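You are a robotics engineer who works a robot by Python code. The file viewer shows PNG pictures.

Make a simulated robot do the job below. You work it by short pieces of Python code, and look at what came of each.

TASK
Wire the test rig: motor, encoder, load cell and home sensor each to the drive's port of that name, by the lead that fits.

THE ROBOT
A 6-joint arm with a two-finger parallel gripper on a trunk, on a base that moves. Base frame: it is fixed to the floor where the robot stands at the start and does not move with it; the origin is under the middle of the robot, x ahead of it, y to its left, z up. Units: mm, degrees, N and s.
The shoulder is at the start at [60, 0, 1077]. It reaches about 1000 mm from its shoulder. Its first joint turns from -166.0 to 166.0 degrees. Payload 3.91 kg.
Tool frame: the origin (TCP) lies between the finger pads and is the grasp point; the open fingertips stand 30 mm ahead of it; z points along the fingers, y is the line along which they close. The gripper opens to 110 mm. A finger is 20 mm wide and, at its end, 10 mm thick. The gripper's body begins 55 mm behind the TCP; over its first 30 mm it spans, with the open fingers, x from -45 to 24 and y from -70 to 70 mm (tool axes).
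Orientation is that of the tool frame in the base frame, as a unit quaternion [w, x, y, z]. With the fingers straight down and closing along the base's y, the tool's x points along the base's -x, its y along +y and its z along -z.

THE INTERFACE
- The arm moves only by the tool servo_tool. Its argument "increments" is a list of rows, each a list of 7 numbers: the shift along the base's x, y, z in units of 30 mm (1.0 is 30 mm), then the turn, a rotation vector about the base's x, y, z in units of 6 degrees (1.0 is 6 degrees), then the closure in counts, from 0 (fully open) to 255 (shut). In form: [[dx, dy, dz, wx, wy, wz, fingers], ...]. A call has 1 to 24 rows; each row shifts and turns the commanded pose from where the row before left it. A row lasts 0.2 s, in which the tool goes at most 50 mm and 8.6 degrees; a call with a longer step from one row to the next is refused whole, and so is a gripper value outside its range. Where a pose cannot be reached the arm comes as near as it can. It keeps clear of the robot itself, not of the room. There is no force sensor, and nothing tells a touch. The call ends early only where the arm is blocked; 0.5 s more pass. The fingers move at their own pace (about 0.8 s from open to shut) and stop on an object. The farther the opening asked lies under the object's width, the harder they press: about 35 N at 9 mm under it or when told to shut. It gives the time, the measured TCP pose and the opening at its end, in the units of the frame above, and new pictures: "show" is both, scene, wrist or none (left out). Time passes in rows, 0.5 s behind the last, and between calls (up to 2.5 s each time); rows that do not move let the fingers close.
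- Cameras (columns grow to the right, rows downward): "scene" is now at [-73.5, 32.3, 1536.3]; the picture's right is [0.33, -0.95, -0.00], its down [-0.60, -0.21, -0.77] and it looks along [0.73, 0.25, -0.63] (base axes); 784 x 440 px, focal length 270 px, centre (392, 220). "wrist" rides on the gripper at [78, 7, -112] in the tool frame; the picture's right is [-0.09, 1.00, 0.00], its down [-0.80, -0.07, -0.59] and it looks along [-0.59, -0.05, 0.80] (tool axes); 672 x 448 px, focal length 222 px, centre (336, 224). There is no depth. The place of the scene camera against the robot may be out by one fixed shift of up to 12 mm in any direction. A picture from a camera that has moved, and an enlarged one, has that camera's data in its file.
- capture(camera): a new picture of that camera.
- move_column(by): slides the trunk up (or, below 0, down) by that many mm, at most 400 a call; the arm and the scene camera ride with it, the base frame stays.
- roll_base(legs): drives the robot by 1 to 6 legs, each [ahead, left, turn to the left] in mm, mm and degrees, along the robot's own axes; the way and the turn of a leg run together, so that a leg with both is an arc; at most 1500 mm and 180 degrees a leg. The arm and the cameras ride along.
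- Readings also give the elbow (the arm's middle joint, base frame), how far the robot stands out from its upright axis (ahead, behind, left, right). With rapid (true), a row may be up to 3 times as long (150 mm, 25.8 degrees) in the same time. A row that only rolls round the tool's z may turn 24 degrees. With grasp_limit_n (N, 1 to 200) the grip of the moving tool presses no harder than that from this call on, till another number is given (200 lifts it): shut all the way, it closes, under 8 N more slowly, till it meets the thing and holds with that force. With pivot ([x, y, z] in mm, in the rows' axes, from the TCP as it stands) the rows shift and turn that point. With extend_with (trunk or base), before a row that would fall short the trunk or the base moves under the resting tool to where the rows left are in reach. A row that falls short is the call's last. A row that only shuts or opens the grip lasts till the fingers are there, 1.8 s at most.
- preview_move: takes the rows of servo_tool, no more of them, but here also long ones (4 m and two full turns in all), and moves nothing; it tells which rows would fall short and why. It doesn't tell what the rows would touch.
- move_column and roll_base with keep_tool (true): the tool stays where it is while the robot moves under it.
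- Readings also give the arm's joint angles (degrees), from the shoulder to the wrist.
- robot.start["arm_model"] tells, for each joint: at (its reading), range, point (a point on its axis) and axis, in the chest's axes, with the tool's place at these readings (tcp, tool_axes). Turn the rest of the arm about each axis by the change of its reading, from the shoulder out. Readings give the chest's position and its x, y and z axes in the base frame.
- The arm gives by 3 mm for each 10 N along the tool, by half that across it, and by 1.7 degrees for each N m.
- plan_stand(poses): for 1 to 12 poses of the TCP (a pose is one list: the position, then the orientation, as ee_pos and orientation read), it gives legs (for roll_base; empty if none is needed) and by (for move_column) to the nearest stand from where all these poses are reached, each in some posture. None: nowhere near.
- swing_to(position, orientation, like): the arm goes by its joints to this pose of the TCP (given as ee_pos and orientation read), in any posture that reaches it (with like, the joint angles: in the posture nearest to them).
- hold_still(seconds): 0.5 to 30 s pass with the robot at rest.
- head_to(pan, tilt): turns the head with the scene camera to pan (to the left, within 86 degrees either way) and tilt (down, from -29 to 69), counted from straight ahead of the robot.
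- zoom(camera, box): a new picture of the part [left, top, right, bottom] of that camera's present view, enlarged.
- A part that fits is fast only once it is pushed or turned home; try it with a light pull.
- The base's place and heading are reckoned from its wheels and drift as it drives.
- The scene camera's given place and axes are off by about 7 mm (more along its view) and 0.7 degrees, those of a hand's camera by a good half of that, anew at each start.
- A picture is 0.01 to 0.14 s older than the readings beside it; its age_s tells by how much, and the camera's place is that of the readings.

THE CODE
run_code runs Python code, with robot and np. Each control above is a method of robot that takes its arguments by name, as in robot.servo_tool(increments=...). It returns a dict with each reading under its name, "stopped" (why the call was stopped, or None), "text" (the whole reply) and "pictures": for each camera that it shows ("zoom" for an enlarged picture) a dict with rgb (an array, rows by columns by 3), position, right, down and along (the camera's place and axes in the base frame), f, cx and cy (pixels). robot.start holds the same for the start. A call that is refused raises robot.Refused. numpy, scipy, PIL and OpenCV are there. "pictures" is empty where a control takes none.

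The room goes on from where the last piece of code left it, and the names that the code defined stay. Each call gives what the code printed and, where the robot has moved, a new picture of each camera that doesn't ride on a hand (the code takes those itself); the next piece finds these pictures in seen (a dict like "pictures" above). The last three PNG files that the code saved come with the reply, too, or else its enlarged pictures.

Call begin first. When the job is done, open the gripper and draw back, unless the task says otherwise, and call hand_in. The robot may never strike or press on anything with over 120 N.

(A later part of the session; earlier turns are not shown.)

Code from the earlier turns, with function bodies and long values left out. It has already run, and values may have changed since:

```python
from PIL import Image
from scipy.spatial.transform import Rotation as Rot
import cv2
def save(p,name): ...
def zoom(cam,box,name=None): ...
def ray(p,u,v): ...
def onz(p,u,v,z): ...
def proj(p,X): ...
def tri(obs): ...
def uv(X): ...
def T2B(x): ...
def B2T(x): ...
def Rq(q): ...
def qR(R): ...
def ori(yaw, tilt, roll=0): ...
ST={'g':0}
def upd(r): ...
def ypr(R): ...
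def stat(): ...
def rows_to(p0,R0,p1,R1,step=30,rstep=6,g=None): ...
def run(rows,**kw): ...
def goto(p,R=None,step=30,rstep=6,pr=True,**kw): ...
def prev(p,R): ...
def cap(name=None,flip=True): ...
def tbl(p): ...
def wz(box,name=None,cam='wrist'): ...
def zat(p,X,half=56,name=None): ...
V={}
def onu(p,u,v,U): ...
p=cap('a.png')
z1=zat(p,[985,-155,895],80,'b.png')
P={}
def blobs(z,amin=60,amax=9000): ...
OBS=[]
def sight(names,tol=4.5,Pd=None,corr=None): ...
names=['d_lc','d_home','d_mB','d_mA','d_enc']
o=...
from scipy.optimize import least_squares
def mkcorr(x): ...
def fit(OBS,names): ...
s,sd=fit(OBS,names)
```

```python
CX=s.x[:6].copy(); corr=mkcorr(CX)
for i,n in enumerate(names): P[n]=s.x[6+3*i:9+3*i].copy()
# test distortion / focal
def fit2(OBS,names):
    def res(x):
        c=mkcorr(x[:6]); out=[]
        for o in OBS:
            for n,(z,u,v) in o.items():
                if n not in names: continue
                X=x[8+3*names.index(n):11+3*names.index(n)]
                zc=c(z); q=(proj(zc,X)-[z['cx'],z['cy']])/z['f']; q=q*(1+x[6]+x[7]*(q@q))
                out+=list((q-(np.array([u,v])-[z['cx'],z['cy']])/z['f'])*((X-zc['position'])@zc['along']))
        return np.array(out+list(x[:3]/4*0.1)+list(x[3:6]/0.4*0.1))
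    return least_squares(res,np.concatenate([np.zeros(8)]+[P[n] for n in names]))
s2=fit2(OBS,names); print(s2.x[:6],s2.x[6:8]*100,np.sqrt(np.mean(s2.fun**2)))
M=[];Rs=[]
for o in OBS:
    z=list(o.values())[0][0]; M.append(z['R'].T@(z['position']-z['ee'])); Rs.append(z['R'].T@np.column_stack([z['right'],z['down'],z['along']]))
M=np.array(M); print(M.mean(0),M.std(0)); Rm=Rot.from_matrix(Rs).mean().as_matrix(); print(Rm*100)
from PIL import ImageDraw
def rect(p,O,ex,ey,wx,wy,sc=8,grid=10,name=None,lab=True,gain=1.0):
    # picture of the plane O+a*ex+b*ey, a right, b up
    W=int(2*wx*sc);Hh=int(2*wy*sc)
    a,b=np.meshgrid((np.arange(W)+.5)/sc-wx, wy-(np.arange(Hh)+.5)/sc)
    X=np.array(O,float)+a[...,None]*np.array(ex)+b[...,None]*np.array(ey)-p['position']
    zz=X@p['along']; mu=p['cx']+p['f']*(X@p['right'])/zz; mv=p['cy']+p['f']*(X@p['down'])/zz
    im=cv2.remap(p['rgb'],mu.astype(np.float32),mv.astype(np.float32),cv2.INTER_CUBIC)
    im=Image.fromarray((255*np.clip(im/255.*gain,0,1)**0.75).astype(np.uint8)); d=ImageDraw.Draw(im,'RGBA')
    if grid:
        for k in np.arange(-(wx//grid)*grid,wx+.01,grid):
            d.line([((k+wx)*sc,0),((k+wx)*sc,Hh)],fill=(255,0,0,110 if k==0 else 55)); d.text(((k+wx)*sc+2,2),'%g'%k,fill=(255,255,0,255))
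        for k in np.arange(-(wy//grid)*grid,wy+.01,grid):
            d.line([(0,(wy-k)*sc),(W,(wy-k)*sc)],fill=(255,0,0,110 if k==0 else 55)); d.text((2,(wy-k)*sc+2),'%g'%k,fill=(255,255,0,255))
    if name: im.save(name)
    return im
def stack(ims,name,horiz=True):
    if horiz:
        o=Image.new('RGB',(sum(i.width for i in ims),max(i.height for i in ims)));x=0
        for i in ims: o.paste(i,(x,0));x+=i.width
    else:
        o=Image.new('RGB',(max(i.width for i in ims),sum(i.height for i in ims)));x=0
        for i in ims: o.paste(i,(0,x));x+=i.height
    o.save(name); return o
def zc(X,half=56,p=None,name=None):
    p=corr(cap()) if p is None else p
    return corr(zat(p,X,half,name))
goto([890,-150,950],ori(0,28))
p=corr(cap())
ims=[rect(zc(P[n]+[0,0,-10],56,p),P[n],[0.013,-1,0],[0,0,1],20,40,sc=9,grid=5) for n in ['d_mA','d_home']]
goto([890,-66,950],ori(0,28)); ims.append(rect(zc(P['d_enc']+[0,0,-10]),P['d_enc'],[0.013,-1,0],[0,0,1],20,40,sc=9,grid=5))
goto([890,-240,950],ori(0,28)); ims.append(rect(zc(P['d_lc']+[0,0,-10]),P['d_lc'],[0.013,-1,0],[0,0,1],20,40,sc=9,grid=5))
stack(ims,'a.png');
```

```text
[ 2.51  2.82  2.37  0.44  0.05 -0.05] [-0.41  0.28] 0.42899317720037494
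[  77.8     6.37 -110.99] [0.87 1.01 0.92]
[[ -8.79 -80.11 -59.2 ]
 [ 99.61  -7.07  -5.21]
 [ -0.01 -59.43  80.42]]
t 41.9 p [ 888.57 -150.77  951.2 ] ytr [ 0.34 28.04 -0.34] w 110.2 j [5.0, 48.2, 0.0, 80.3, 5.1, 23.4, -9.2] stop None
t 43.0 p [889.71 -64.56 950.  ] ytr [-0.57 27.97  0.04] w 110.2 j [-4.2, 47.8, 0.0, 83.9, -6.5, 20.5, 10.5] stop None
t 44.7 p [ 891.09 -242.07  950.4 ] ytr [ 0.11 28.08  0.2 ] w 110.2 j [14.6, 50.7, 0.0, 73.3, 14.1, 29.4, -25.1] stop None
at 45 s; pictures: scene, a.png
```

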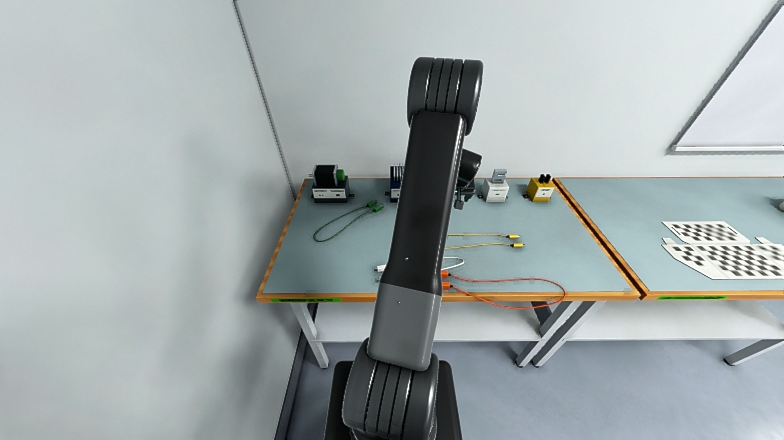

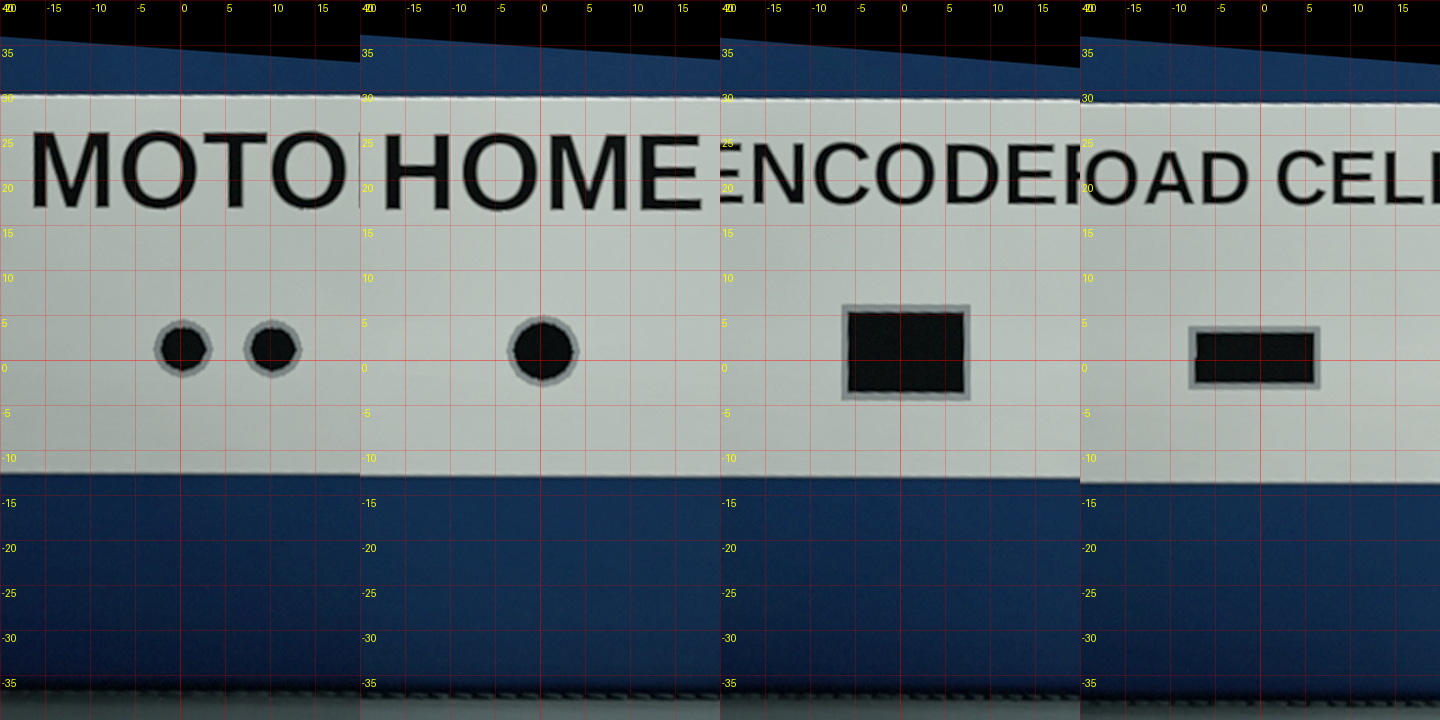

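```python
ZT=854.0
goto([900,-20,1000],ori(20,20))
goto([925,-5,950],ori(45,12))
pg1=corr(cap('a.png')); g1=zc([950,32,864],70,pg1,'b.png')
goto([925,20,990],ori(0,12))
goto([925,55,950],ori(-42,8))
pg2=corr(cap()); g2=zc([950,32,864],70,pg2,'c.png')
```

```text
t 46.7 p [900.59 -17.16 999.  ] ytr [20.07 19.9   0.09] w 110.2 j [-6.2, 46.0, 0.0, 71.7, 6.8, 43.1, -17.9] stop None
t 48.1 p [921.18  -9.28 954.  ] ytr [44.42 12.17 -0.7 ] w 109.5 j [-6.1, 55.0, 0.0, 60.8, 8.5, 54.5, -42.5] stop None
t 50.1 p [928.16  25.36 987.7 ] ytr [ 0.47 11.76  0.68] w 109.9 j [-11.5, 52.5, 0.0, 61.6, -2.1, 54.1, 12.3] stop None
t 52.1 p [925.45  52.81 948.1 ] ytr [-41.72   8.25   0.18] w 109.9 j [-15.5, 58.0, 0.0, 58.0, -8.0, 59.6, 61.3] stop None
at 52 s; pictures: scene, a.png, b.png, c.png
```

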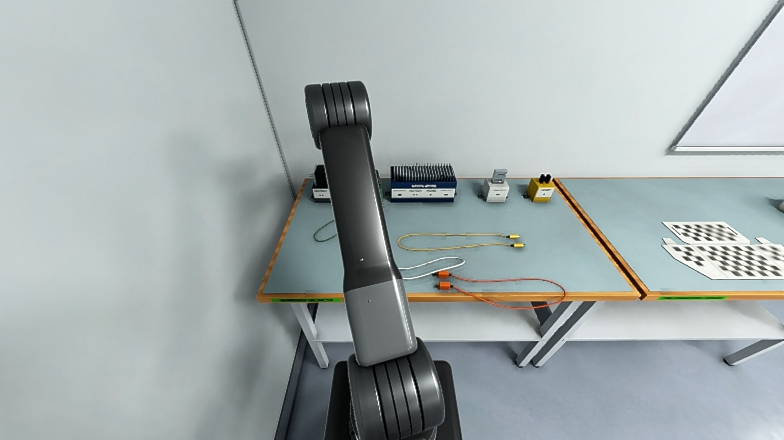

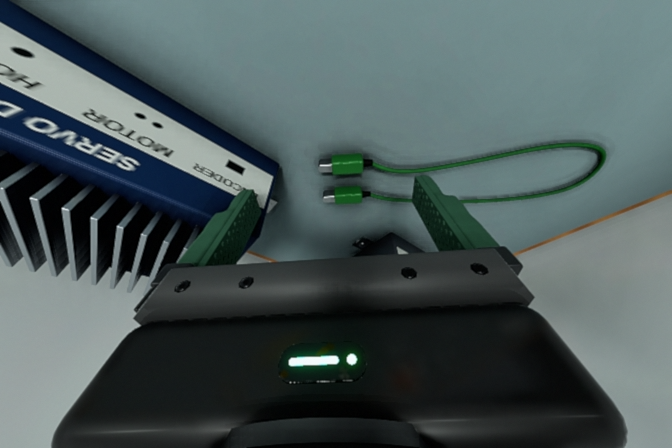

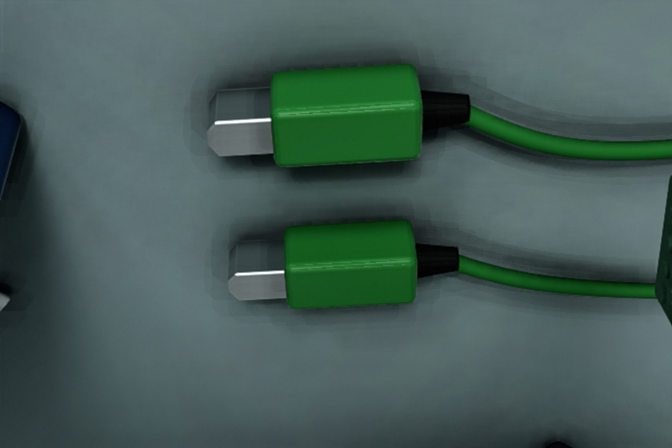

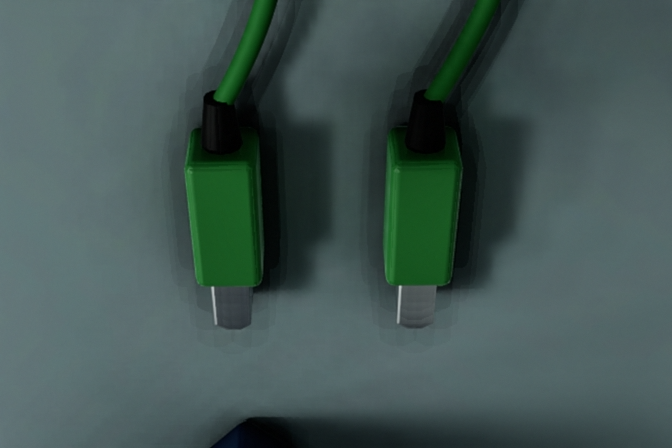

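```python
MT=np.array([77.8,6.86,-111.5]); MR=Rm.copy()
def toolpose(p):  # from uncorrected camera data
    C=np.column_stack([p['right'],p['down'],p['along']]); R=Rot.from_matrix(C@MR.T).as_matrix()
    return p['position']-R@MT, R
goto([880,60,1020],ori(0,20))
pp=cap(); print(toolpose(pp)[0],ypr(toolpose(pp)[1]))
ST['cp'],ST['cR']=toolpose(pp)
def go(p,R=None,step=30,rstep=6,pr=True,**kw):
    R=ST['cR'] if R is None else R
    p=np.array(p,float)
    r=run(rows_to(ST['cp'],ST['cR'],p,R,step,rstep),**kw)
    ST['cp'],ST['cR']=p.copy(),R.copy()
    if pr: stat()
    return r
def dev(pr=True):
    pp=cap(); a,b=toolpose(pp); e=a-ST['cp']; er=np.degrees(Rot.from_matrix(b@ST['cR'].T).as_rotvec())
    if pr: print('  dev',e,er)
    return e,er
E=[]
go([800,190,1000],ori(0,25)); E.append(dev()); pm=corr(cap()); 
a=rect(zc([978,200,910],130,pm),[977,200,854+70],[0,-1,0],[0,0,1],110,80,sc=4,grid=10)
go([800,-150,1000],ori(0,30)); E.append(dev()); pd_=corr(cap()); 
b=rect(zc([978,-150,910],150,pd_),[978.5,-150,854+70],[0,-1,0],[0,0,1],150,80,sc=4,grid=10)
stack([a,b],'a.png',False)
go([800,-50,1000],ori(-20,30)); E.append(dev())
sc=tbl(robot.capture(camera='scene')['pictures']['scene'])
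wz([300,140,560,286],'b.png','scene');
```

```text
t 54.0 p [ 879.09   61.12 1021.2 ] ytr [-0.01 20.03 -0.5 ] w 109.9 j [-17.1, 42.9, 0.0, 76.7, -9.4, 41.7, 23.3] stop None
[ 880.     61.21 1019.55] [ 0.   20.03 -0.51]
t 56.1 p [798.66 190.72 998.8 ] ytr [-0.1  24.8   0.49] w 109.9 j [-33.4, 40.3, 0.0, 90.4, -26.5, 30.8, 54.7] stop None
  dev [-1.66 -1.23  0.21] [ 0.35  0.14 -0.3 ]
t 59.8 p [ 799.96 -150.95 1000.3 ] ytr [ 0.05 29.76  0.39] w 109.9 j [6.3, 35.2, 0.0, 95.1, 9.2, 20.3, -13.7] stop None
  dev [ 1.29 -1.77 -0.73] [ 0.34  0.15 -0.12]
t 61.2 p [ 800.11  -49.96 1001.9 ] ytr [-19.97  29.91   0.05] w 109.9 j [-8.8, 35.4, 0.0, 104.6, -47.1, 19.2, 71.3] stop None
  dev [ 1.33 -1.21 -0.65] [ 0.07  0.12 -0.06]
at 61 s; pictures: scene, a.png, b.png
```

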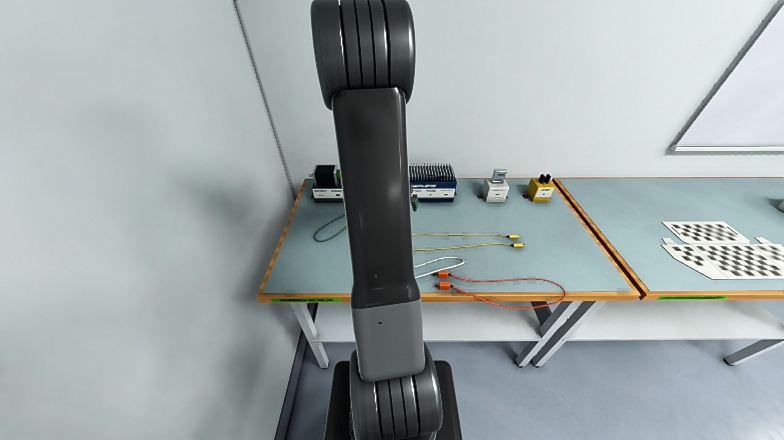

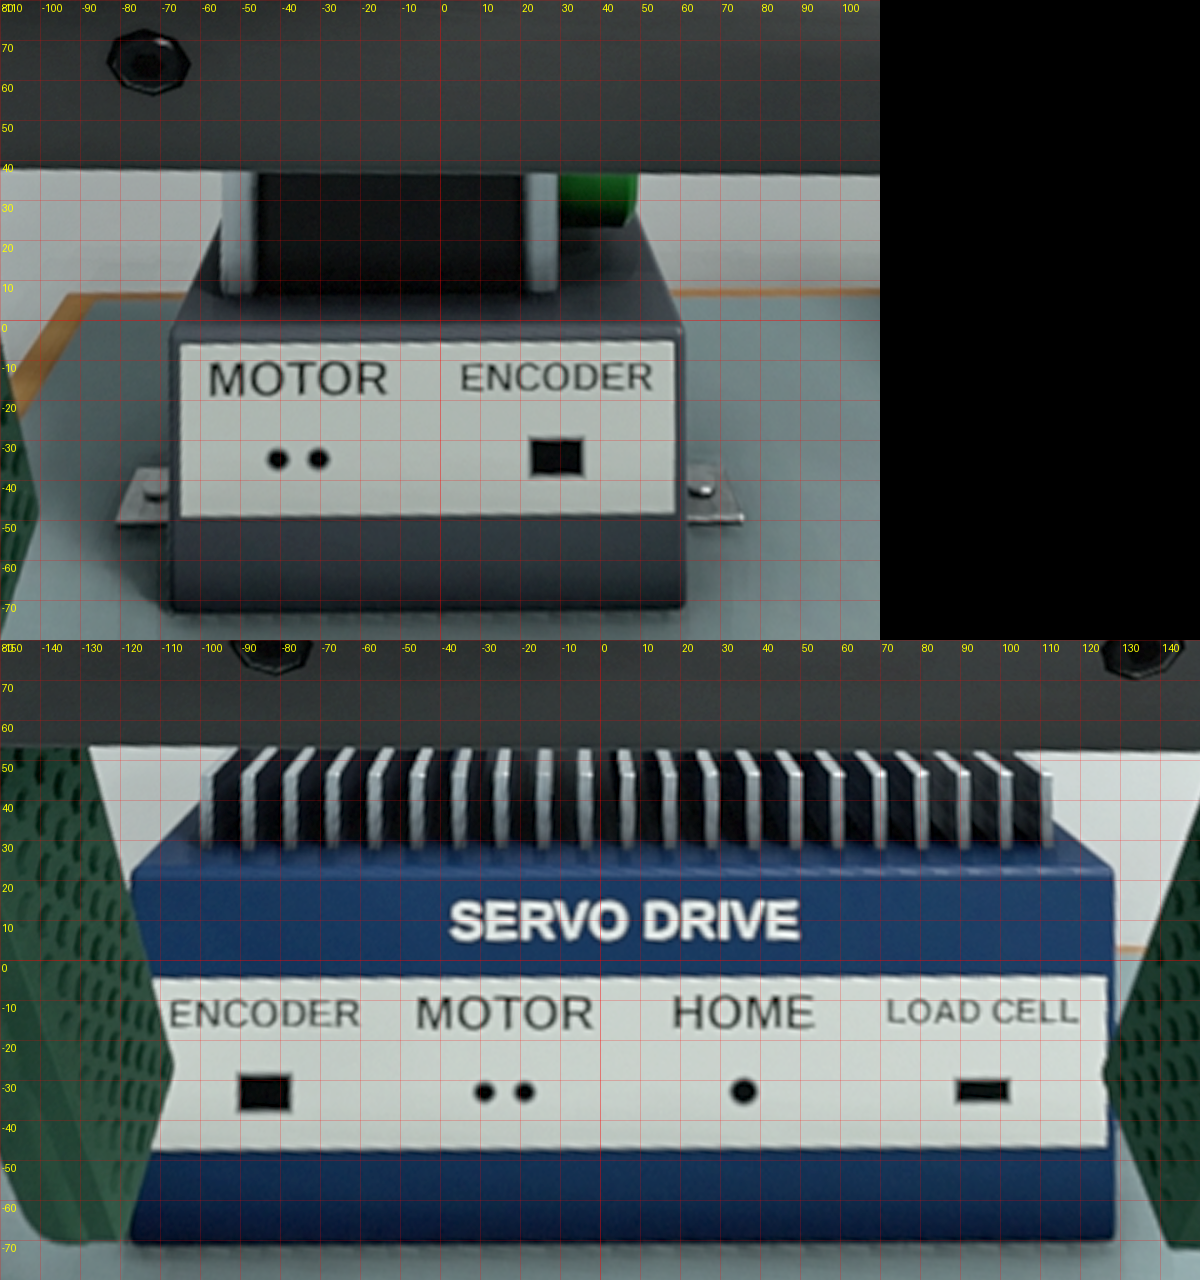

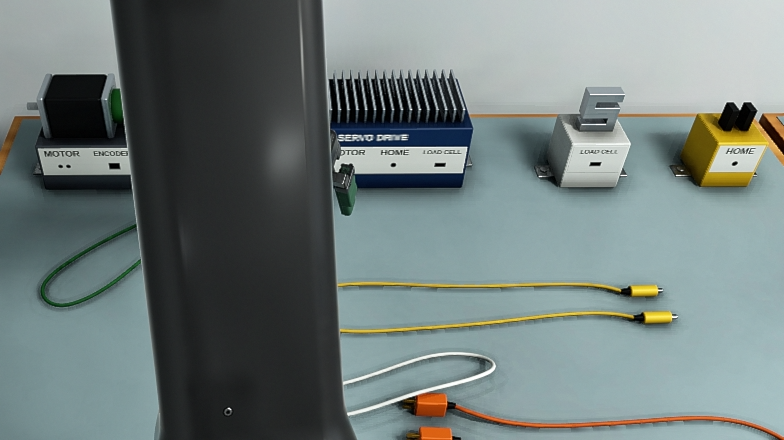

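```python
BOX={'drive':([976,-279,800],[1070,-32,948]),'fins':([986,-266,800],[1062,-46,970]),'mbase':([973,138,800],[1065,268,925]),'motor':([984,148,800],[1055,282,992]),
'lc':([980,-487,800],[1055,-410,927]),'lcS':([1000,-475,800],[1035,-422,985]),'home':([982,-665,800],[1055,-590,927]),'fork':([1000,-650,800],[1035,-605,960]),
'table':([555,-2000,800],[1140,350,854]),'wall':([1140,-2000,0],[1300,600,3000]),'lwall':([-500,440,0],[1300,600,3000])}
def gpts(w):
    L=[]
    for sg in (1,-1):
        for z,t in [(30,10),(20,11),(10,13),(0,18),(-15,20),(-35,22),(-55,22)]:
            for x in (-10,10):
                for y in (w/2,w/2+t): L.append([x,sg*y,z])
    nf=len(L)
    for z in (-55,-70,-85):
        for x in (-45,24):
            for y in np.linspace(-70,70,8): L.append([x,y,z])
    for z in (-85,-110,-150):
        for x in (-45,45):
            for y in np.linspace(-85,85,8): L.append([x,y,z])
    for x in (55,100):
        for y in (-30,45):
            for z in (-95,-140): L.append([x,y,z])
    return np.array(L,float),nf
def clear(p,R,w):
    G,nf=gpts(w); X=np.array(p)+G@R.T; out={}
    for n,(a,b) in BOX.items():
        d=np.maximum(np.array(a)-X,X-np.array(b)); dist=np.where((d>0).any(1),np.linalg.norm(np.maximum(d,0),axis=1),d.max(1))
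        out[n+':f']=dist[:nf].min(); out[n+':b']=dist[nf:].min()
    return out
def pathclear(p0,R0,p1,R1,w,n=15):
    rv=Rot.from_matrix(R1@R0.T).as_rotvec(); m={}
    for t in np.linspace(0,1,n):
        for k,v in clear(p0+(np.array(p1)-p0)*t,Rot.from_rotvec(rv*t).as_matrix()@R0,w).items(): m[k]=min(m.get(k,1e9),v)
    return {k:round(float(v),1) for k,v in sorted(m.items(),key=lambda kv:kv[1])[:3]}
print(pathclear(np.array([925,-5,950.]),ori(45,12),[925,-5,950],ori(45,12),110))
def go(p,R=None,step=30,rstep=6,pr=True,mn=0.5,**kw):
    R=ST['cR'] if R is None else R
    p=np.array(p,float)
    c=pathclear(ST['cp'],ST['cR'],p,R,ST['w'])
    if min(c.values())<mn or min([v for k,v in c.items() if k.endswith(':b')]+[99])<min(5,mn+5): raise RuntimeError('clearance '+str(c))
    r=run(rows_to(ST['cp'],ST['cR'],p,R,step,rstep),**kw)
    ST['cp'],ST['cR']=p.copy(),R.copy()
    if pr: stat(); 
    if pr and min(c.values())<15: print('  clear',c)
    if r['stopped']: raise RuntimeError('stopped '+str(r['stopped']))
    return r
def fl(yaw):
    y=np.radians(yaw); return np.array([np.cos(y),np.sin(y),0]),np.array([-np.sin(y),np.cos(y),0])
UP=np.array([0,0,1.])
def top(z,C,yaw,wx=40,wy=35,sc=8,grid=5,gain=1.3):
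    f,l=fl(yaw); return rect(z,C,-l,f,wx,wy,sc=sc,grid=grid,gain=gain)
stack([top(g,[950,32,ZT+20],-43,40,35,9) for g in (g1,g2)],'a.png');
```

```text
{'drive:f': -6.3, 'fins:f': 2.5, 'fins:b': 45.5}
at 61 s; pictures: a.png
```

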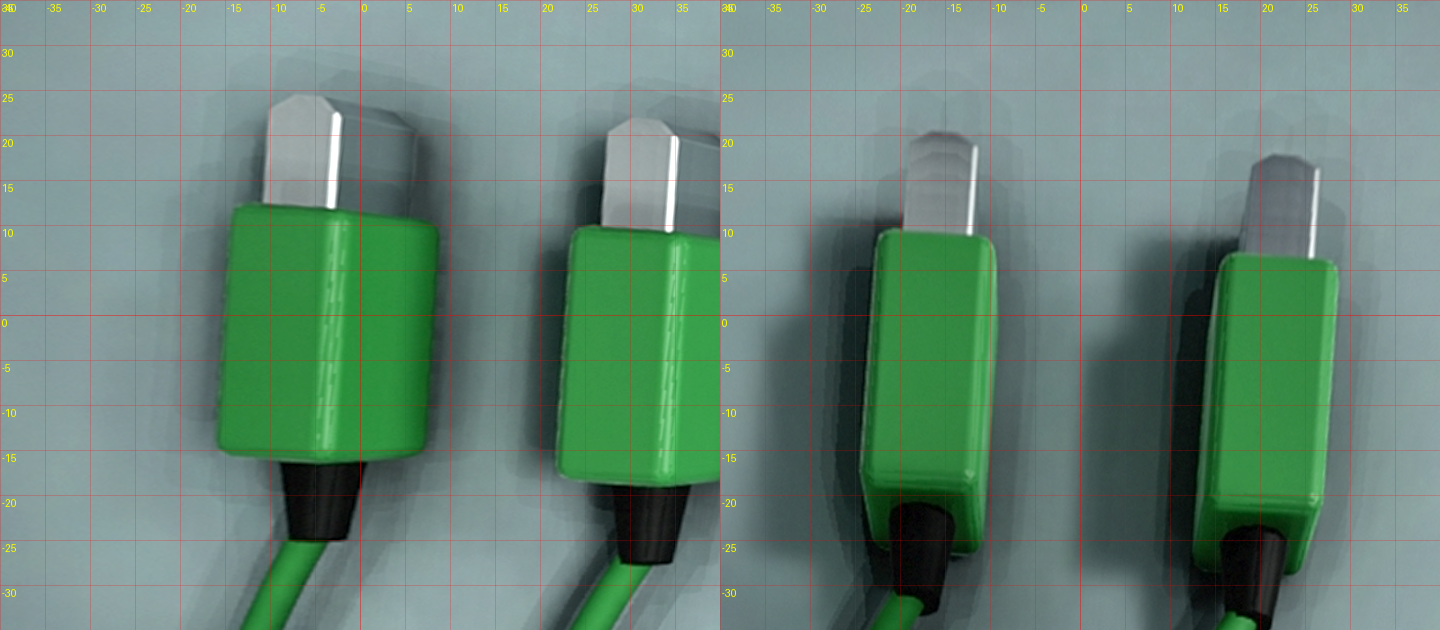

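```python
def colmask(rgb,col):
    im=cv2.GaussianBlur(rgb.astype(np.float32),(0,0),0.7); r,g,b=im[...,0],im[...,1],im[...,2]; s=r+g+b+8
    if col=='green': return ((g-np.maximum(r,b))/s>0.16)&(g>18)&((g-b)/s>0.22)
    if col=='orange': return ((r-g)/s>0.2)&((r-b)/s>0.3)
    if col=='yellow': return ((np.minimum(r,g)-b)/s>0.22)&(r>0.95*g)
    if col=='white': return (im.min(2)>120)
from scipy.spatial import ConvexHull
SPH=np.array([[np.cos(a)*np.cos(b),np.sin(a)*np.cos(b),np.sin(b)] for a in np.linspace(0,2*np.pi,12,endpoint=False) for b in np.linspace(-np.pi/2,np.pi/2,7)])
def projN(p,X):
    d=X-p['position']; z=d@p['along']; return np.column_stack([p['cx']+p['f']*(d@p['right'])/z,p['cy']+p['f']*(d@p['down'])/z])
def rbox(L,W,Hh,r=1.5):
    return np.concatenate([SPH*r+np.array([a*(L/2-r),b*(W/2-r),c*(Hh/2-r)]) for a in(1,-1) for b in(1,-1) for c in(1,-1)])
def Rp(yaw,pitch=0,roll=0): return Rot.from_euler('ZYX',[yaw,-pitch,roll],degrees=True).as_matrix()   # pitch>0: nose up
def hulld(p,X,pts):
    h=ConvexHull(projN(p,X)); return (pts@h.equations[:,:2].T+h.equations[:,2]).max(1)
def contour(z,col,Xc,k=3):
    m=colmask(z['rgb'],col).astype(np.uint8)
    dist=np.linalg.norm(Xc-z['position']); k=int(z['f']/dist*5.5)|1
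    m=cv2.morphologyEx(m,cv2.MORPH_CLOSE,np.ones((7,7)))
    mo=cv2.morphologyEx(m,cv2.MORPH_OPEN,cv2.getStructuringElement(cv2.MORPH_ELLIPSE,(k,k)))
    n,lab,st,ce=cv2.connectedComponentsWithStats(mo); e=proj(z,Xc)
    i=1+int(np.argmin([np.linalg.norm(ce[j]-e)+(1e5 if st[j,4]<300 else 0) for j in range(1,n)]))
    mm=cv2.dilate((lab==i).astype(np.uint8),np.ones((9,9)))&m
    c=max(cv2.findContours(mm,cv2.RETR_EXTERNAL,cv2.CHAIN_APPROX_NONE)[0],key=len)[:,0,:].astype(float)
    h=cv2.convexHull(c.astype(np.float32)); 
    d=np.array([cv2.pointPolygonTest(h,(float(a),float(b)),True) for a,b in c])
    return c[d<2.0]+0.5
def overlay(z,sets,pts=None,gain=1.3):
    im=np.ascontiguousarray((255*np.clip(z['rgb']/255.*gain,0,1)**0.75).astype(np.uint8))
    for X in sets:
        q=projN(z,X)-0.5; h=ConvexHull(q); cv2.polylines(im,[np.round(q[h.vertices]*16).astype(np.int32)],True,(255,0,255),1,cv2.LINE_AA,4)
    if pts is not None:
        for a,b in pts[::4]: im[int(b),int(a)]=(0,255,255)
    return Image.fromarray(im)
f,l=fl(-43); C=np.array([950,32,ZT+8])
G0=[C+l*16.5+f*-3,C-l*21+f*-6]
cs=[[contour(g,'green',c) for g in (g1,g2)] for c in G0]
def res(x):
    B=rbox(*x[:3]); out=[]
    for i in range(2):
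        X=B@Rp(x[6+4*i]).T+x[3+4*i:6+4*i]
        for g,c in zip((g1,g2),cs[i]): out.append(hulld(g,X,c)+0.5)
    return np.concatenate(out)
s=least_squares(res,np.concatenate([[30,14,17],G0[0],[-46],G0[1],[-46]]),loss='soft_l1'); x=s.x; print(x,np.median(abs(s.fun)))
stack([overlay(g,[rbox(*x[:3])@Rp(x[6+4*i]).T+x[3+4*i:6+4*i] for i in range(2)],np.concatenate([cs[0][j],cs[1][j]])) for j,g in enumerate((g1,g2))],'a.png');
```

```text
[ 30.04  12.84  17.01 961.21  46.22 856.87 -47.02 931.4   18.46 857.69 -46.85] 0.8811352950260698
at 61 s; pictures: a.png
```

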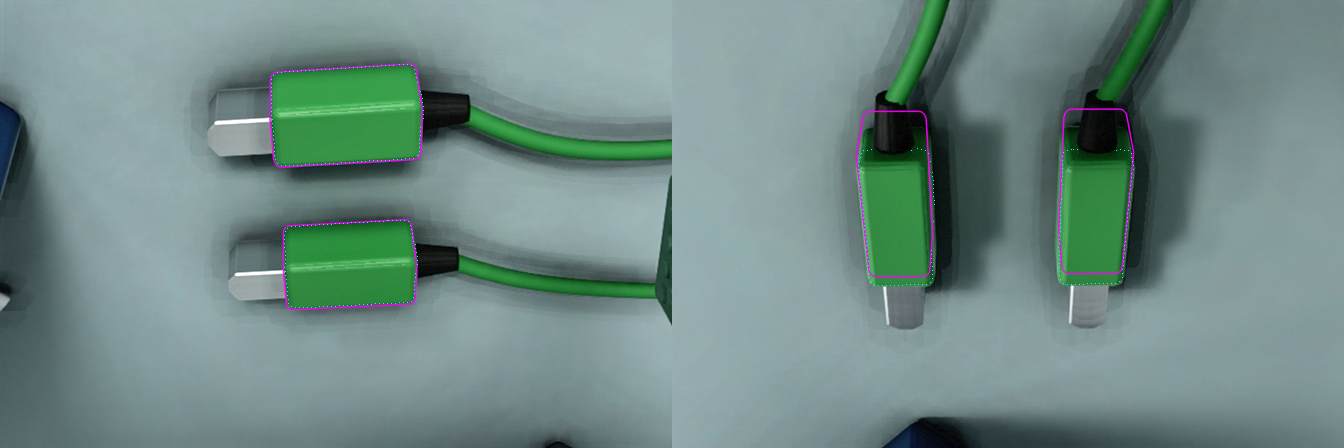

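```python
def grip(w,**kw):
    ST['g']=float(np.clip((110-w)/110*255,0,255)); r=run([[0,0,0,0,0,0,ST['g']]],**kw); return r
def contour(z,col,Xc,k=3):
    m=colmask(z['rgb'],col).astype(np.uint8)
    dist=np.linalg.norm(Xc-z['position']); k=int(z['f']/dist*6.5)|1
    m=cv2.morphologyEx(m,cv2.MORPH_CLOSE,np.ones((7,7)))
    mo=cv2.morphologyEx(m,cv2.MORPH_OPEN,cv2.getStructuringElement(cv2.MORPH_ELLIPSE,(k,k)))
    n,lab,st,ce=cv2.connectedComponentsWithStats(mo); e=proj(z,Xc)
    i=1+int(np.argmin([np.linalg.norm(ce[j]-e)+(1e5 if st[j,4]<300 else 0) for j in range(1,n)]))
    mm=cv2.dilate((lab==i).astype(np.uint8),np.ones((11,11)))&m
    c=max(cv2.findContours(mm,cv2.RETR_EXTERNAL,cv2.CHAIN_APPROX_NONE)[0],key=len)[:,0,:].astype(float)
    h=cv2.convexHull(c.astype(np.float32)); 
    d=np.array([cv2.pointPolygonTest(h,(float(a),float(b)),True) for a,b in c])
    return c[d<2.0]+0.5
go([890,10,990],ori(25,20)); dev(); g3=zc([946,32,862],60)
go([940,70,1010],ori(-70,10)); go([945,50,960],ori(-75,10)); dev(); g4=zc([946,32,862],60)
gs=(g2,g3,g4)
G0=[np.array([961,46,862.]),np.array([931,18.5,862])]
cs=[[contour(g,'green',c) for g in gs] for c in G0]
def res(x):
    B=rbox(*x[:3]); out=[]
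    for i in range(2):
        X=B@Rp(x[6+4*i]).T+x[3+4*i:6+4*i]
        for g,c in zip(gs,cs[i]): out.append(hulld(g,X,c)+0.5)
    return np.concatenate(out)
s=least_squares(res,np.concatenate([[30,14,17],G0[0],[-46],G0[1],[-46]]),loss='cauchy',f_scale=2); x=s.x; print(x,np.median(abs(s.fun)))
stack([overlay(g,[rbox(*x[:3])@Rp(x[6+4*i]).T+x[3+4*i:6+4*i] for i in range(2)],np.concatenate([cs[0][j],cs[1][j]])) for j,g in enumerate(gs)],'a.png');
```

```text
t 63.3 p [891.39   9.24 991.3 ] ytr [25.39 19.68  0.37] w 109.9 j [-8.3, 45.8, 0.0, 73.2, 8.7, 42.4, -22.2] stop None
  dev [ 0.65 -0.61  0.22] [0.21 0.48 0.33]
t 67.0 p [ 939.71   71.99 1010.3 ] ytr [-69.85  10.04   0.4 ] w 109.9 j [-17.5, 57.8, 0.0, 48.0, -10.4, 73.7, 90.7] stop None
t 68.5 p [944.98  50.14 958.8 ] ytr [-75.31  10.08  -0.07] w 109.9 j [-15.7, 61.6, 0.0, 49.0, -10.8, 69.8, 94.9] stop None
  dev [ 1.92 -0.3  -0.8 ] [-0.04 -0.1  -0.13]
[ 29.73  13.22  15.97 962.03  45.36 857.8  -46.52 932.5   18.   858.2  -46.87] 1.1110574770411858
at 69 s; pictures: scene
```

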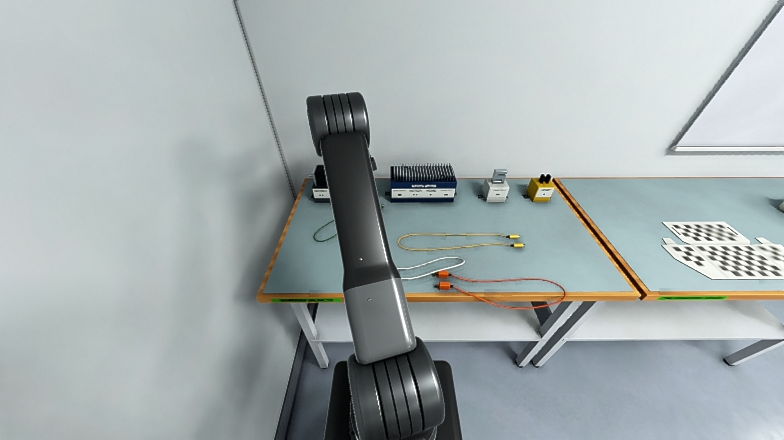

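View /workdir/runs/start0/a.png

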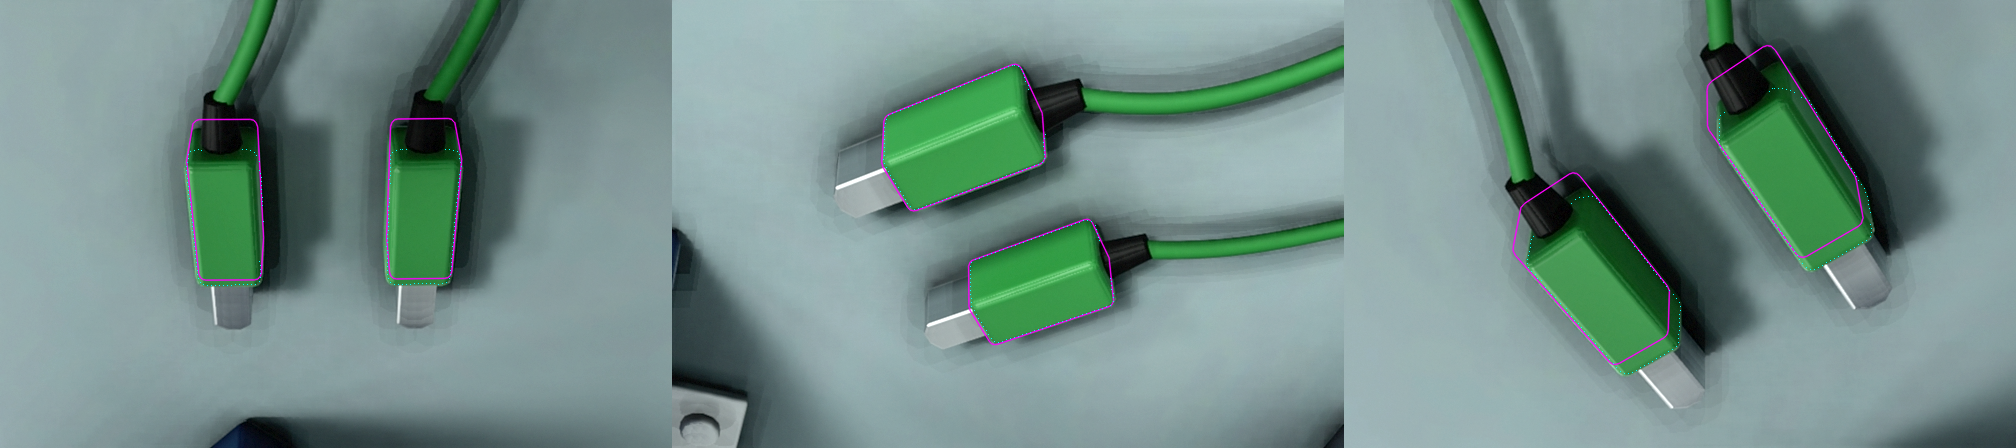

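```python
go([900,20,1010],ori(-30,15)); 
base=np.array([870,-150,970.]); go([870,-150,1010],ori(0,25),pr=False)
REP=[]
for d in [(0,0,25),(0,30,0),(0,-30,0),(-30,0,0),(25,0,0),(0,0,-25)]:
    go(base+d,pr=False); go(base,pr=False)
    for rep in range(2):
        o=sight(['d_home','d_mA'],corr=corr); e,er=dev(False)
        z,u,v=o['d_home']; X=onu(corr(z),u,v,979.2); nat=(np.array([u,v])-[z['cx'],z['cy']])/z['f']*230
        print(d,'dev',e,er,'ee',ST['p']-base,'X',X[1:],'img',nat)
        if rep==0: upd(robot.hold_still(seconds=0.7))
cap('a.png');
```

```text
t 70.6 p [ 898.99   18.29 1011.  ] ytr [-30.05  14.64   0.3 ] w 109.9 j [-14.1, 47.7, 0.0, 68.9, -12.6, 53.0, 51.1] stop None
(0, 0, 25) dev [ 1.16 -1.53  0.45] [ 0.51  0.1  -0.21] ee [-0.73 -0.93  0.1 ] X [-186.13  893.21] img [-27.19 -15.2 ]
(0, 0, 25) dev [ 0.97 -0.88  0.19] [ 0.51  0.13 -0.2 ] ee [-0.85 -0.59 -0.6 ] X [-186.19  892.98] img [-27.79 -14.97]
(0, 30, 0) dev [ 1.45 -1.51  0.23] [ 0.57  0.11 -0.19] ee [-0.84 -0.09  0.8 ] X [-186.1   893.04] img [-27.35 -15.25]
(0, 30, 0) dev [ 1.28 -0.98  0.3 ] [ 0.52  0.13 -0.21] ee [-0.99  0.53  0.8 ] X [-186.16  893.01] img [-27.72 -15.19]
(0, -30, 0) dev [-0.64 -0.24 -0.4 ] [ 0.42  0.04 -0.18] ee [-0.43  0.61  0.9 ] X [-185.98  891.02] img [-27.83 -15.42]
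(0, -30, 0) dev [-0.57 -0.67 -0.32] [ 0.47  0.04 -0.15] ee [-0.46  0.25  0.9 ] X [-185.96  891.12] img [-27.57 -15.44]
(-30, 0, 0) dev [-0.51 -1.57 -1.39] [ 0.45  0.17 -0.24] ee [ 0.38 -0.14 -0.1 ] X [-187.58  890.79] img [-27.99 -14.62]
(-30, 0, 0) dev [-0.04  0.47 -1.05] [ 0.57  0.15 -0.32] ee [-0.18 -0.22  0.2 ] X [-185.29  891.19] img [-27.85 -14.76]
(25, 0, 0) dev [-0.21 -0.53 -1.69] [ 0.49  0.03 -0.32] ee [ 1.02 -1.27 -1.5 ] X [-186.12  890.65] img [-27.6  -14.93]
(25, 0, 0) dev [-0.23  0.6  -0.67] [ 0.47  0.12 -0.28] ee [ 0.93 -0.57 -1.  ] X [-185.76  891.34] img [-28.29 -14.95]
(0, 0, -25) dev [ 0.91  0.91 -0.7 ] [ 0.45  0.09 -0.26] ee [0.09 2.1  0.2 ] X [-185.83  891.58] img [-28.82 -15.33]
(0, 0, -25) dev [ 1.08  0.66 -0.72] [ 0.45  0.09 -0.25] ee [0.34 1.78 0.2 ] X [-185.85  891.64] img [-28.65 -15.36]
at 85 s; pictures: scene, a.png
```

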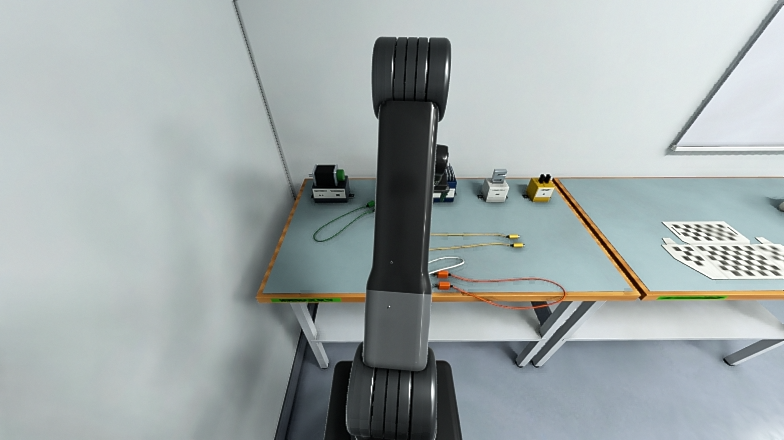

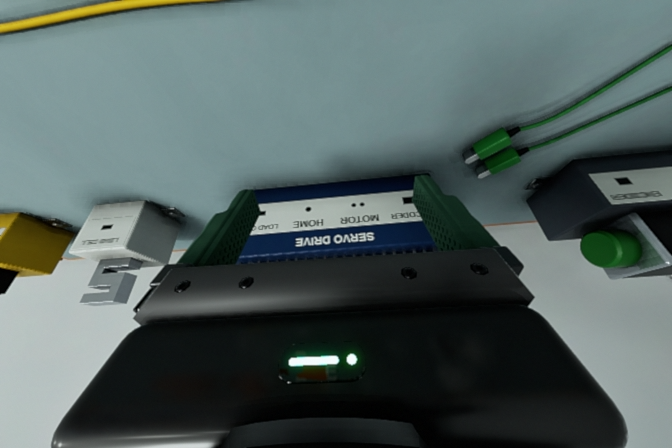

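```python
ST['cR']=Rot.from_rotvec(np.radians([0.49,0.1,-0.23])).as_matrix()@ST['cR']; ST['cp']=ST['cp']+[0.2,-0.3,-0.3]
def settle(t=0.6): upd(robot.hold_still(seconds=t))
def cap(name=None):
    p=tbl(robot.capture(camera='wrist')['pictures']['wrist']); p['ee']=ST['p'].copy(); p['R']=ST['R'].copy(); p['cp']=ST['cp'].copy(); p['cR']=ST['cR'].copy()
    if name: save(p,name)
    return p
def wz(box,name=None,cam='wrist'):
    p=tbl(zoom(cam,[float(b) for b in box],name)); p['ee']=ST['p'].copy(); p['R']=ST['R'].copy(); p['cp']=ST['cp'].copy(); p['cR']=ST['cR'].copy(); return p
P['m_enc']=np.array([974.5,171,891]);P['m_B']=np.array([974,230.3,891]);P['m_A']=np.array([974,240.3,891]);P['l_lc']=np.array([982,-446,891.])
alln=['d_lc','d_home','d_mB','d_mA','d_enc','m_enc','m_A','m_B','l_lc']
OB2=[]
views=[([870,-150,970],(0,25,0)),([900,-330,990],(0,20,0)),([880,-330,990],(-45,20,0)),([880,-280,990],(45,20,0)),([900,-220,1000],(70,15,0)),([900,-150,1000],(0,10,25)),([930,-150,1030],(0,0,0)),([900,-170,1000],(0,12,-25)),
([880,-50,990],(-70,15,0)),([900,-66,930],(0,25,0)),([800,-66,930],(0,15,0)),([780,50,1000],(0,25,0)),([880,100,1000],(55,20,0)),([900,200,930],(0,25,0)),([880,230,1010],(-50,15,0)),([900,200,1020],(0,5,0)),([850,200,940],(0,35,0))]
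for pos,o3 in views:
    try:
        go(pos,ori(*o3),pr=False,mn=8)
    except RuntimeError as e:
        print(pos,e); continue
    settle(); o=sight(alln,tol=4.5,corr=corr); OB2.append(o); e,er=dev(False); print(pos,o3,list(o),e,er,ST['p']-ST['cp'])
cap('a.png');
```

```text
[870, -150, 970] (0, 25, 0) ['d_home', 'd_mB', 'd_mA', 'm_enc', 'l_lc'] [ 0.62  0.38 -1.48] [0.04 0.2  0.26] [0.28 1.7  0.4 ]
[900, -330, 990] (0, 20, 0) ['d_home', 'd_mB', 'd_mA', 'd_enc'] [-1.98 -0.97 -0.12] [0.01 0.03 0.23] [-0.38 -0.31  0.6 ]
[880, -330, 990] (-45, 20, 0) ['d_lc', 'd_home', 'l_lc'] [-0.34 -0.04  0.2 ] [0.1  0.3  0.26] [-1.75  0.12 -0.5 ]
[880, -280, 990] (45, 20, 0) ['d_lc', 'd_home', 'd_mB', 'd_mA', 'd_enc', 'l_lc'] [ 0.1  -1.73 -1.17] [-0.17  0.19  0.25] [-0.66 -0.11  0.7 ]
[900, -220, 1000] (70, 15, 0) ['d_lc', 'd_home', 'd_mB', 'd_mA', 'd_enc'] [ 1.02 -2.45  0.56] [ 0.09 -0.1   0.25] [-0.22 -1.12  1.4 ]
[900, -150, 1000] (0, 10, 25) ['d_home', 'd_mB', 'd_mA', 'd_enc', 'm_enc'] [ 0.18 -0.57 -1.55] [-0.19  0.1   0.2 ] [-0.27 -0.54 -0.8 ]
[930, -150, 1030] (0, 0, 0) ['d_lc', 'd_home', 'd_mB', 'd_mA', 'd_enc', 'm_enc', 'l_lc'] [-1.03 -1.16 -0.3 ] [-0.07  0.16  0.44] [-2.23  0.47  0.3 ]
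[900, -170, 1000] (0, 12, -25) ['d_lc', 'd_home', 'l_lc'] [ 0.58 -0.11  0.39] [0.06 0.28 0.07] [0.25 0.13 1.3 ]
[880, -50, 990] (-70, 15, 0) ['d_home', 'd_mB', 'd_mA'] [ 0.34 -0.06 -0.26] [-0.07  0.22  0.46] [-1.27  1.34  0.5 ]
[900, -66, 930] (0, 25, 0) ['d_lc', 'd_mB', 'd_mA', 'd_enc', 'm_enc', 'm_B'] [-1.19  1.59 -0.73] [-0.46 -0.09  0.41] [-0.86  0.74  0.2 ]
[800, -66, 930] (0, 15, 0) ['m_A', 'm_B'] [-0.47  1.96 -1.41] [-0.29 -0.18  0.43] [-1.16  1.12  1.  ]
[780, 50, 1000] (0, 25, 0) ['d_lc', 'd_enc'] [ 0.12 -0.03  0.49] [-0.03  0.07  0.13] [-1.16  1.74  0.5 ]
[880, 100, 1000] (55, 20, 0) ['m_enc', 'm_A', 'm_B'] [ 0.42  0.   -0.01] [-0.01  0.03  0.23] [0.84 1.42 1.4 ]
[900, 200, 930] (0, 25, 0) ['d_mB', 'd_mA', 'd_enc', 'm_enc', 'm_A', 'm_B'] [ 0.29  2.52 -1.41] [0.05 0.06 0.48] [-0.25  1.85 -0.6 ]
[880, 230, 1010] (-50, 15, 0) ['m_enc', 'm_A', 'm_B'] [-1.31  1.25  0.07] [-0.13 -0.05  0.39] [-0.22  1.49 -0.7 ]
[900, 200, 1020] (0, 5, 0) ['d_mB', 'd_mA', 'd_enc', 'm_enc', 'm_A', 'm_B'] [-0.87  0.19  0.76] [-0.02 -0.03  0.17] [0.65 0.9  0.2 ]
[850, 200, 940] (0, 35, 0) ['d_home', 'd_mB', 'd_mA', 'd_enc', 'm_enc', 'm_A', 'm_B'] [0.07 1.4  0.86] [-0.12  0.11  0.49] [0.27 0.7  0.3 ]
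at 131 s; pictures: scene, a.png
```

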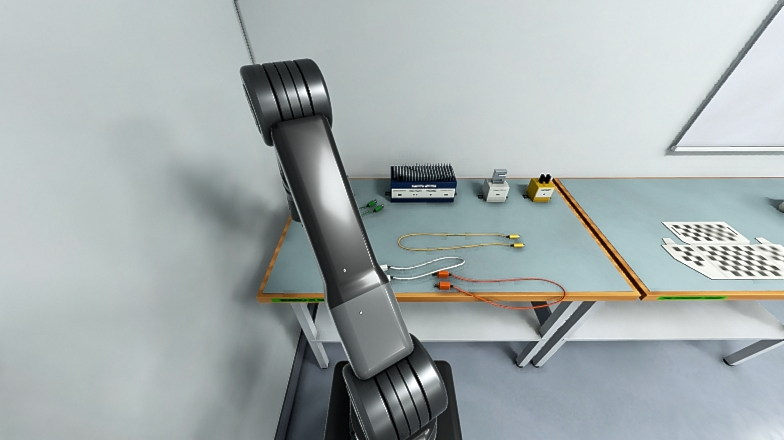

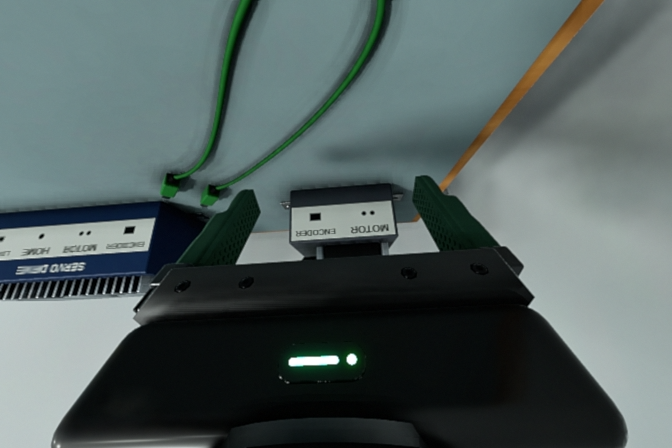

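```python
def camof(tp,tR,cx):
    C=tR@MR; pos=tp+tR@MT+C@cx[:3]; C=C@Rot.from_rotvec(np.radians(cx[3:6])).as_matrix(); return pos,C
def rv(A,B): return np.degrees(Rot.from_matrix(A@B.T).as_rotvec())
def BA(OB,names,dist=False,wc=0.6):
    nv=len(OB); zs=[list(o.values())[0][0] for o in OB]; tps=[toolpose(z) for z in zs]
    def un(x): return x[:6],x[6:8],x[8:14],x[14:14+3*len(names)].reshape(-1,3),x[14+3*len(names):].reshape(-1,6)
    def res(x,split=False):
        cx,k,off,X,D=un(x); px=[];pc=[];pr_=[];pe=[]
        for o,z0,tp,d in zip(OB,zs,tps,D):
            p=z0['cp']+d[:3]; R=Rot.from_rotvec(np.radians(d[3:])).as_matrix()@z0['cR']
            pos,C=camof(p,R,cx)
            for n,(z,u,v) in o.items():
                c=C.T@(X[names.index(n)]-pos); q=c[:2]/c[2]; q=q*(1+k[0]/100+k[1]/100*(q@q))
                px+=list(q*z['f']+[z['cx'],z['cy']]-[u+.5,v+.5])
            pc.append(d-off); pr_.append(np.r_[p-tp[0],rv(R,tp[1])]); pe.append(np.r_[p-z0['ee'],rv(R,z0['R'])])
        pc,pr_,pe=map(np.array,(pc,pr_,pe))
        if split: return np.array(px),pc,pr_,pe
        return np.concatenate([np.array(px)/0.5,(pc/([wc]*3+[0.15]*3)).ravel(),(pr_/([0.9]*3+[0.1]*3)).ravel(),(pe/([0.9]*3+[0.17]*3)).ravel(),cx/([3]*3+[0.3]*3),k/(5 if dist else 1e-3)])
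    x0=np.concatenate([CX,np.zeros(8),np.concatenate([P[n] for n in names]),np.zeros(6*nv)])
    s=least_squares(res,x0,loss='soft_l1',f_scale=2.5); sd=np.sqrt(np.diag(np.linalg.inv(s.jac.T@s.jac)))
    cx,k,off,X,D=un(s.x); px,pc,pr_,pe=res(s.x,True)
    print('cx',cx,sd[:6],'k',k,sd[6:8],'off',off); print('px',px.std(),'cmd',pc.std(0),'cam',pr_.std(0),pr_.mean(0),'ee',pe.std(0),pe.mean(0))
    for n,xx in zip(names,X): print(n,xx)
    print(sd[14:17])
    return cx,off,X,D
r1=BA(OB2,alln,True); r2=BA(OB2,alln,False); print(r2[3])
```

```text
cx [ 0.76  0.12  2.07  0.21  0.23 -0.03] [0.31 0.58 0.7  0.06 0.05 0.04] k [ 0.08 -0.02] [0.22 0.04] off [-0.33  0.43  0.04 -0.06  0.08  0.31]
px 0.08627135588997574 cmd [0.36 0.51 0.23 0.13 0.1  0.11] cam [0.59 0.91 0.7  0.04 0.05 0.04] [-0.13  0.29  0.34  0.01  0.    0.01] ee [0.67 0.46 0.57 0.06 0.08 0.07] [ 0.15 -0.27 -0.32 -0.02 -0.   -0.04]
d_lc [ 979.08 -246.05  889.98]
d_home [ 978.44 -186.13  890.03]
d_mB [ 978.   -131.31  889.95]
d_mA [ 977.92 -121.34  889.92]
d_enc [977.46 -66.43 889.93]
m_enc [975.32 171.3  889.81]
m_A [974.55 240.22 889.73]
m_B [974.63 230.21 889.74]
l_lc [ 980.91 -445.77  890.07]
[0.33 0.3  0.65]
cx [ 0.74  0.15  2.28  0.22  0.24 -0.04] [0.31 0.57 0.41 0.06 0.05 0.04] k [ 0. -0.] [0. 0.] off [-0.33  0.43  0.04 -0.06  0.08  0.31]
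px 0.09047292602616208 cmd [0.37 0.51 0.23 0.13 0.1  0.1 ] cam [0.59 0.9  0.7  0.04 0.05 0.04] [-0.12  0.29  0.34  0.01  0.    0.01] ee [0.67 0.46 0.57 0.06 0.08 0.06] [ 0.15 -0.27 -0.32 -0.02 -0.   -0.04]
d_lc [ 979.1  -246.04  889.98]
d_home [ 978.46 -186.13  890.01]
d_mB [ 978.01 -131.31  889.94]
d_mA [ 977.93 -121.34  889.92]
d_enc [977.46 -66.43 889.94]
m_enc [975.32 171.28 889.81]
m_A [974.56 240.21 889.73]
m_B [974.65 230.2  889.73]
l_lc [ 980.92 -445.69  890.09]
[0.33 0.3  0.65]
[[ 0.4   0.85 -0.26  0.    0.16  0.27]
 [-0.66  0.17  0.23 -0.01 -0.01  0.27]
 [-0.78  0.13 -0.23  0.14  0.3   0.29]
 [-0.23 -0.08  0.08 -0.16  0.16  0.27]
 [-0.18 -0.72  0.31  0.09 -0.02  0.27]
 [-0.19 -0.2  -0.03 -0.16  0.08  0.26]
 [-0.54  0.03  0.17 -0.05  0.1   0.37]
 [-0.12 -0.13  0.37  0.03  0.23  0.16]
 [-0.27  0.73  0.09 -0.08  0.18  0.43]
 [-1.    1.04 -0.26 -0.35 -0.02  0.42]
 [-0.57  0.86 -0.26 -0.28 -0.1   0.41]
 [-0.48  0.69  0.2  -0.01  0.09  0.18]
 [ 0.2   0.63  0.32 -0.02  0.03  0.22]
 [ 0.14  1.21 -0.16  0.    0.05  0.48]
 [-0.8   0.85 -0.24 -0.13  0.    0.4 ]
 [-0.18  0.73  0.06  0.08  0.02  0.16]
 [-0.31  0.31  0.33 -0.13  0.09  0.46]]
at 131 s; pictures: none, as the robot has not moved
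```

```python
CX,off,X,D=r2
for n,xx in zip(alln,X): P[n]=xx.copy()
ZT=850.0; BOX['table']=([555,-2000,800],[1140,350,850])
ST['cp']=ST['cp']+off[:3]; ST['cR']=Rot.from_rotvec(np.radians(off[3:])).as_matrix()@ST['cR']
WC=[4.0]
def corr(p):
    q=dict(p); tp,tR=toolpose(p); w=np.array([WC[0],1.5,2.5])
    pos=(w[0]*p['cp']+w[1]*tp+w[2]*p['ee'])/w.sum()
    q['position'],C=camof(pos,tR,CX); q['right'],q['down'],q['along']=C.T; q['tp']=pos; q['tR']=tR
    return q
def zc(X,half=56,p=None,name=None):
    p=corr(cap()) if p is None else p
    return corr(zat(p,X,half,name))
def small(im,s=0.7): return im.resize((int(im.width*s),int(im.height*s)),Image.LANCZOS)
go([880,100,1000],ori(0,20),pr=False)
go([890,10,990],ori(25,20),pr=False); settle(); dev(); g3=zc([946,32,858],56)
go([920,50,990],ori(-45,10),pr=False); go([925,55,940],ori(-47,5)); settle(); dev(); g2=zc([946,32,858],56)
gs=(g2,g3)
G0=[np.array([962,45,858.]),np.array([932,18,858])]
cs=[[contour(g,'green',c) for g in gs] for c in G0]
def res(x):
    B=rbox(*x[:3]); out=[]
    for i in range(2):
        X=B@Rp(x[6+4*i]).T+x[3+4*i:6+4*i]
        for g,c in zip(gs,cs[i]): out.append(hulld(g,X,c)+0.5)
    return np.concatenate(out)
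s=least_squares(res,np.concatenate([[30,14,17],G0[0],[-46],G0[1],[-46]]),loss='cauchy',f_scale=1.5); x=s.x; print(x,np.median(abs(s.fun)))
stack([overlay(g,[rbox(*x[:3])@Rp(x[6+4*i]).T+x[3+4*i:6+4*i] for i in range(2)],np.concatenate([cs[0][j],cs[1][j]])) for j,g in enumerate(gs)],'a.png');
```

```text
dev [ 1.69 -0.37  0.55] [-0.11 -0.11  0.11]
t 138.9 p [925.39  54.87 938.1 ] ytr [-46.8    5.08  -0.28] w 109.9 j [-15.0, 59.8, 0.0, 55.2, -5.2, 62.9, 64.4] stop None
  dev [ 1.48  2.37 -0.76] [-0.23  0.14  0.16]
[ 29.3   13.3   15.65 960.16  44.66 859.37 -46.69 931.36  17.48 859.23 -46.77] 0.40023111231093367
at 140 s; pictures: scene, a.png
```

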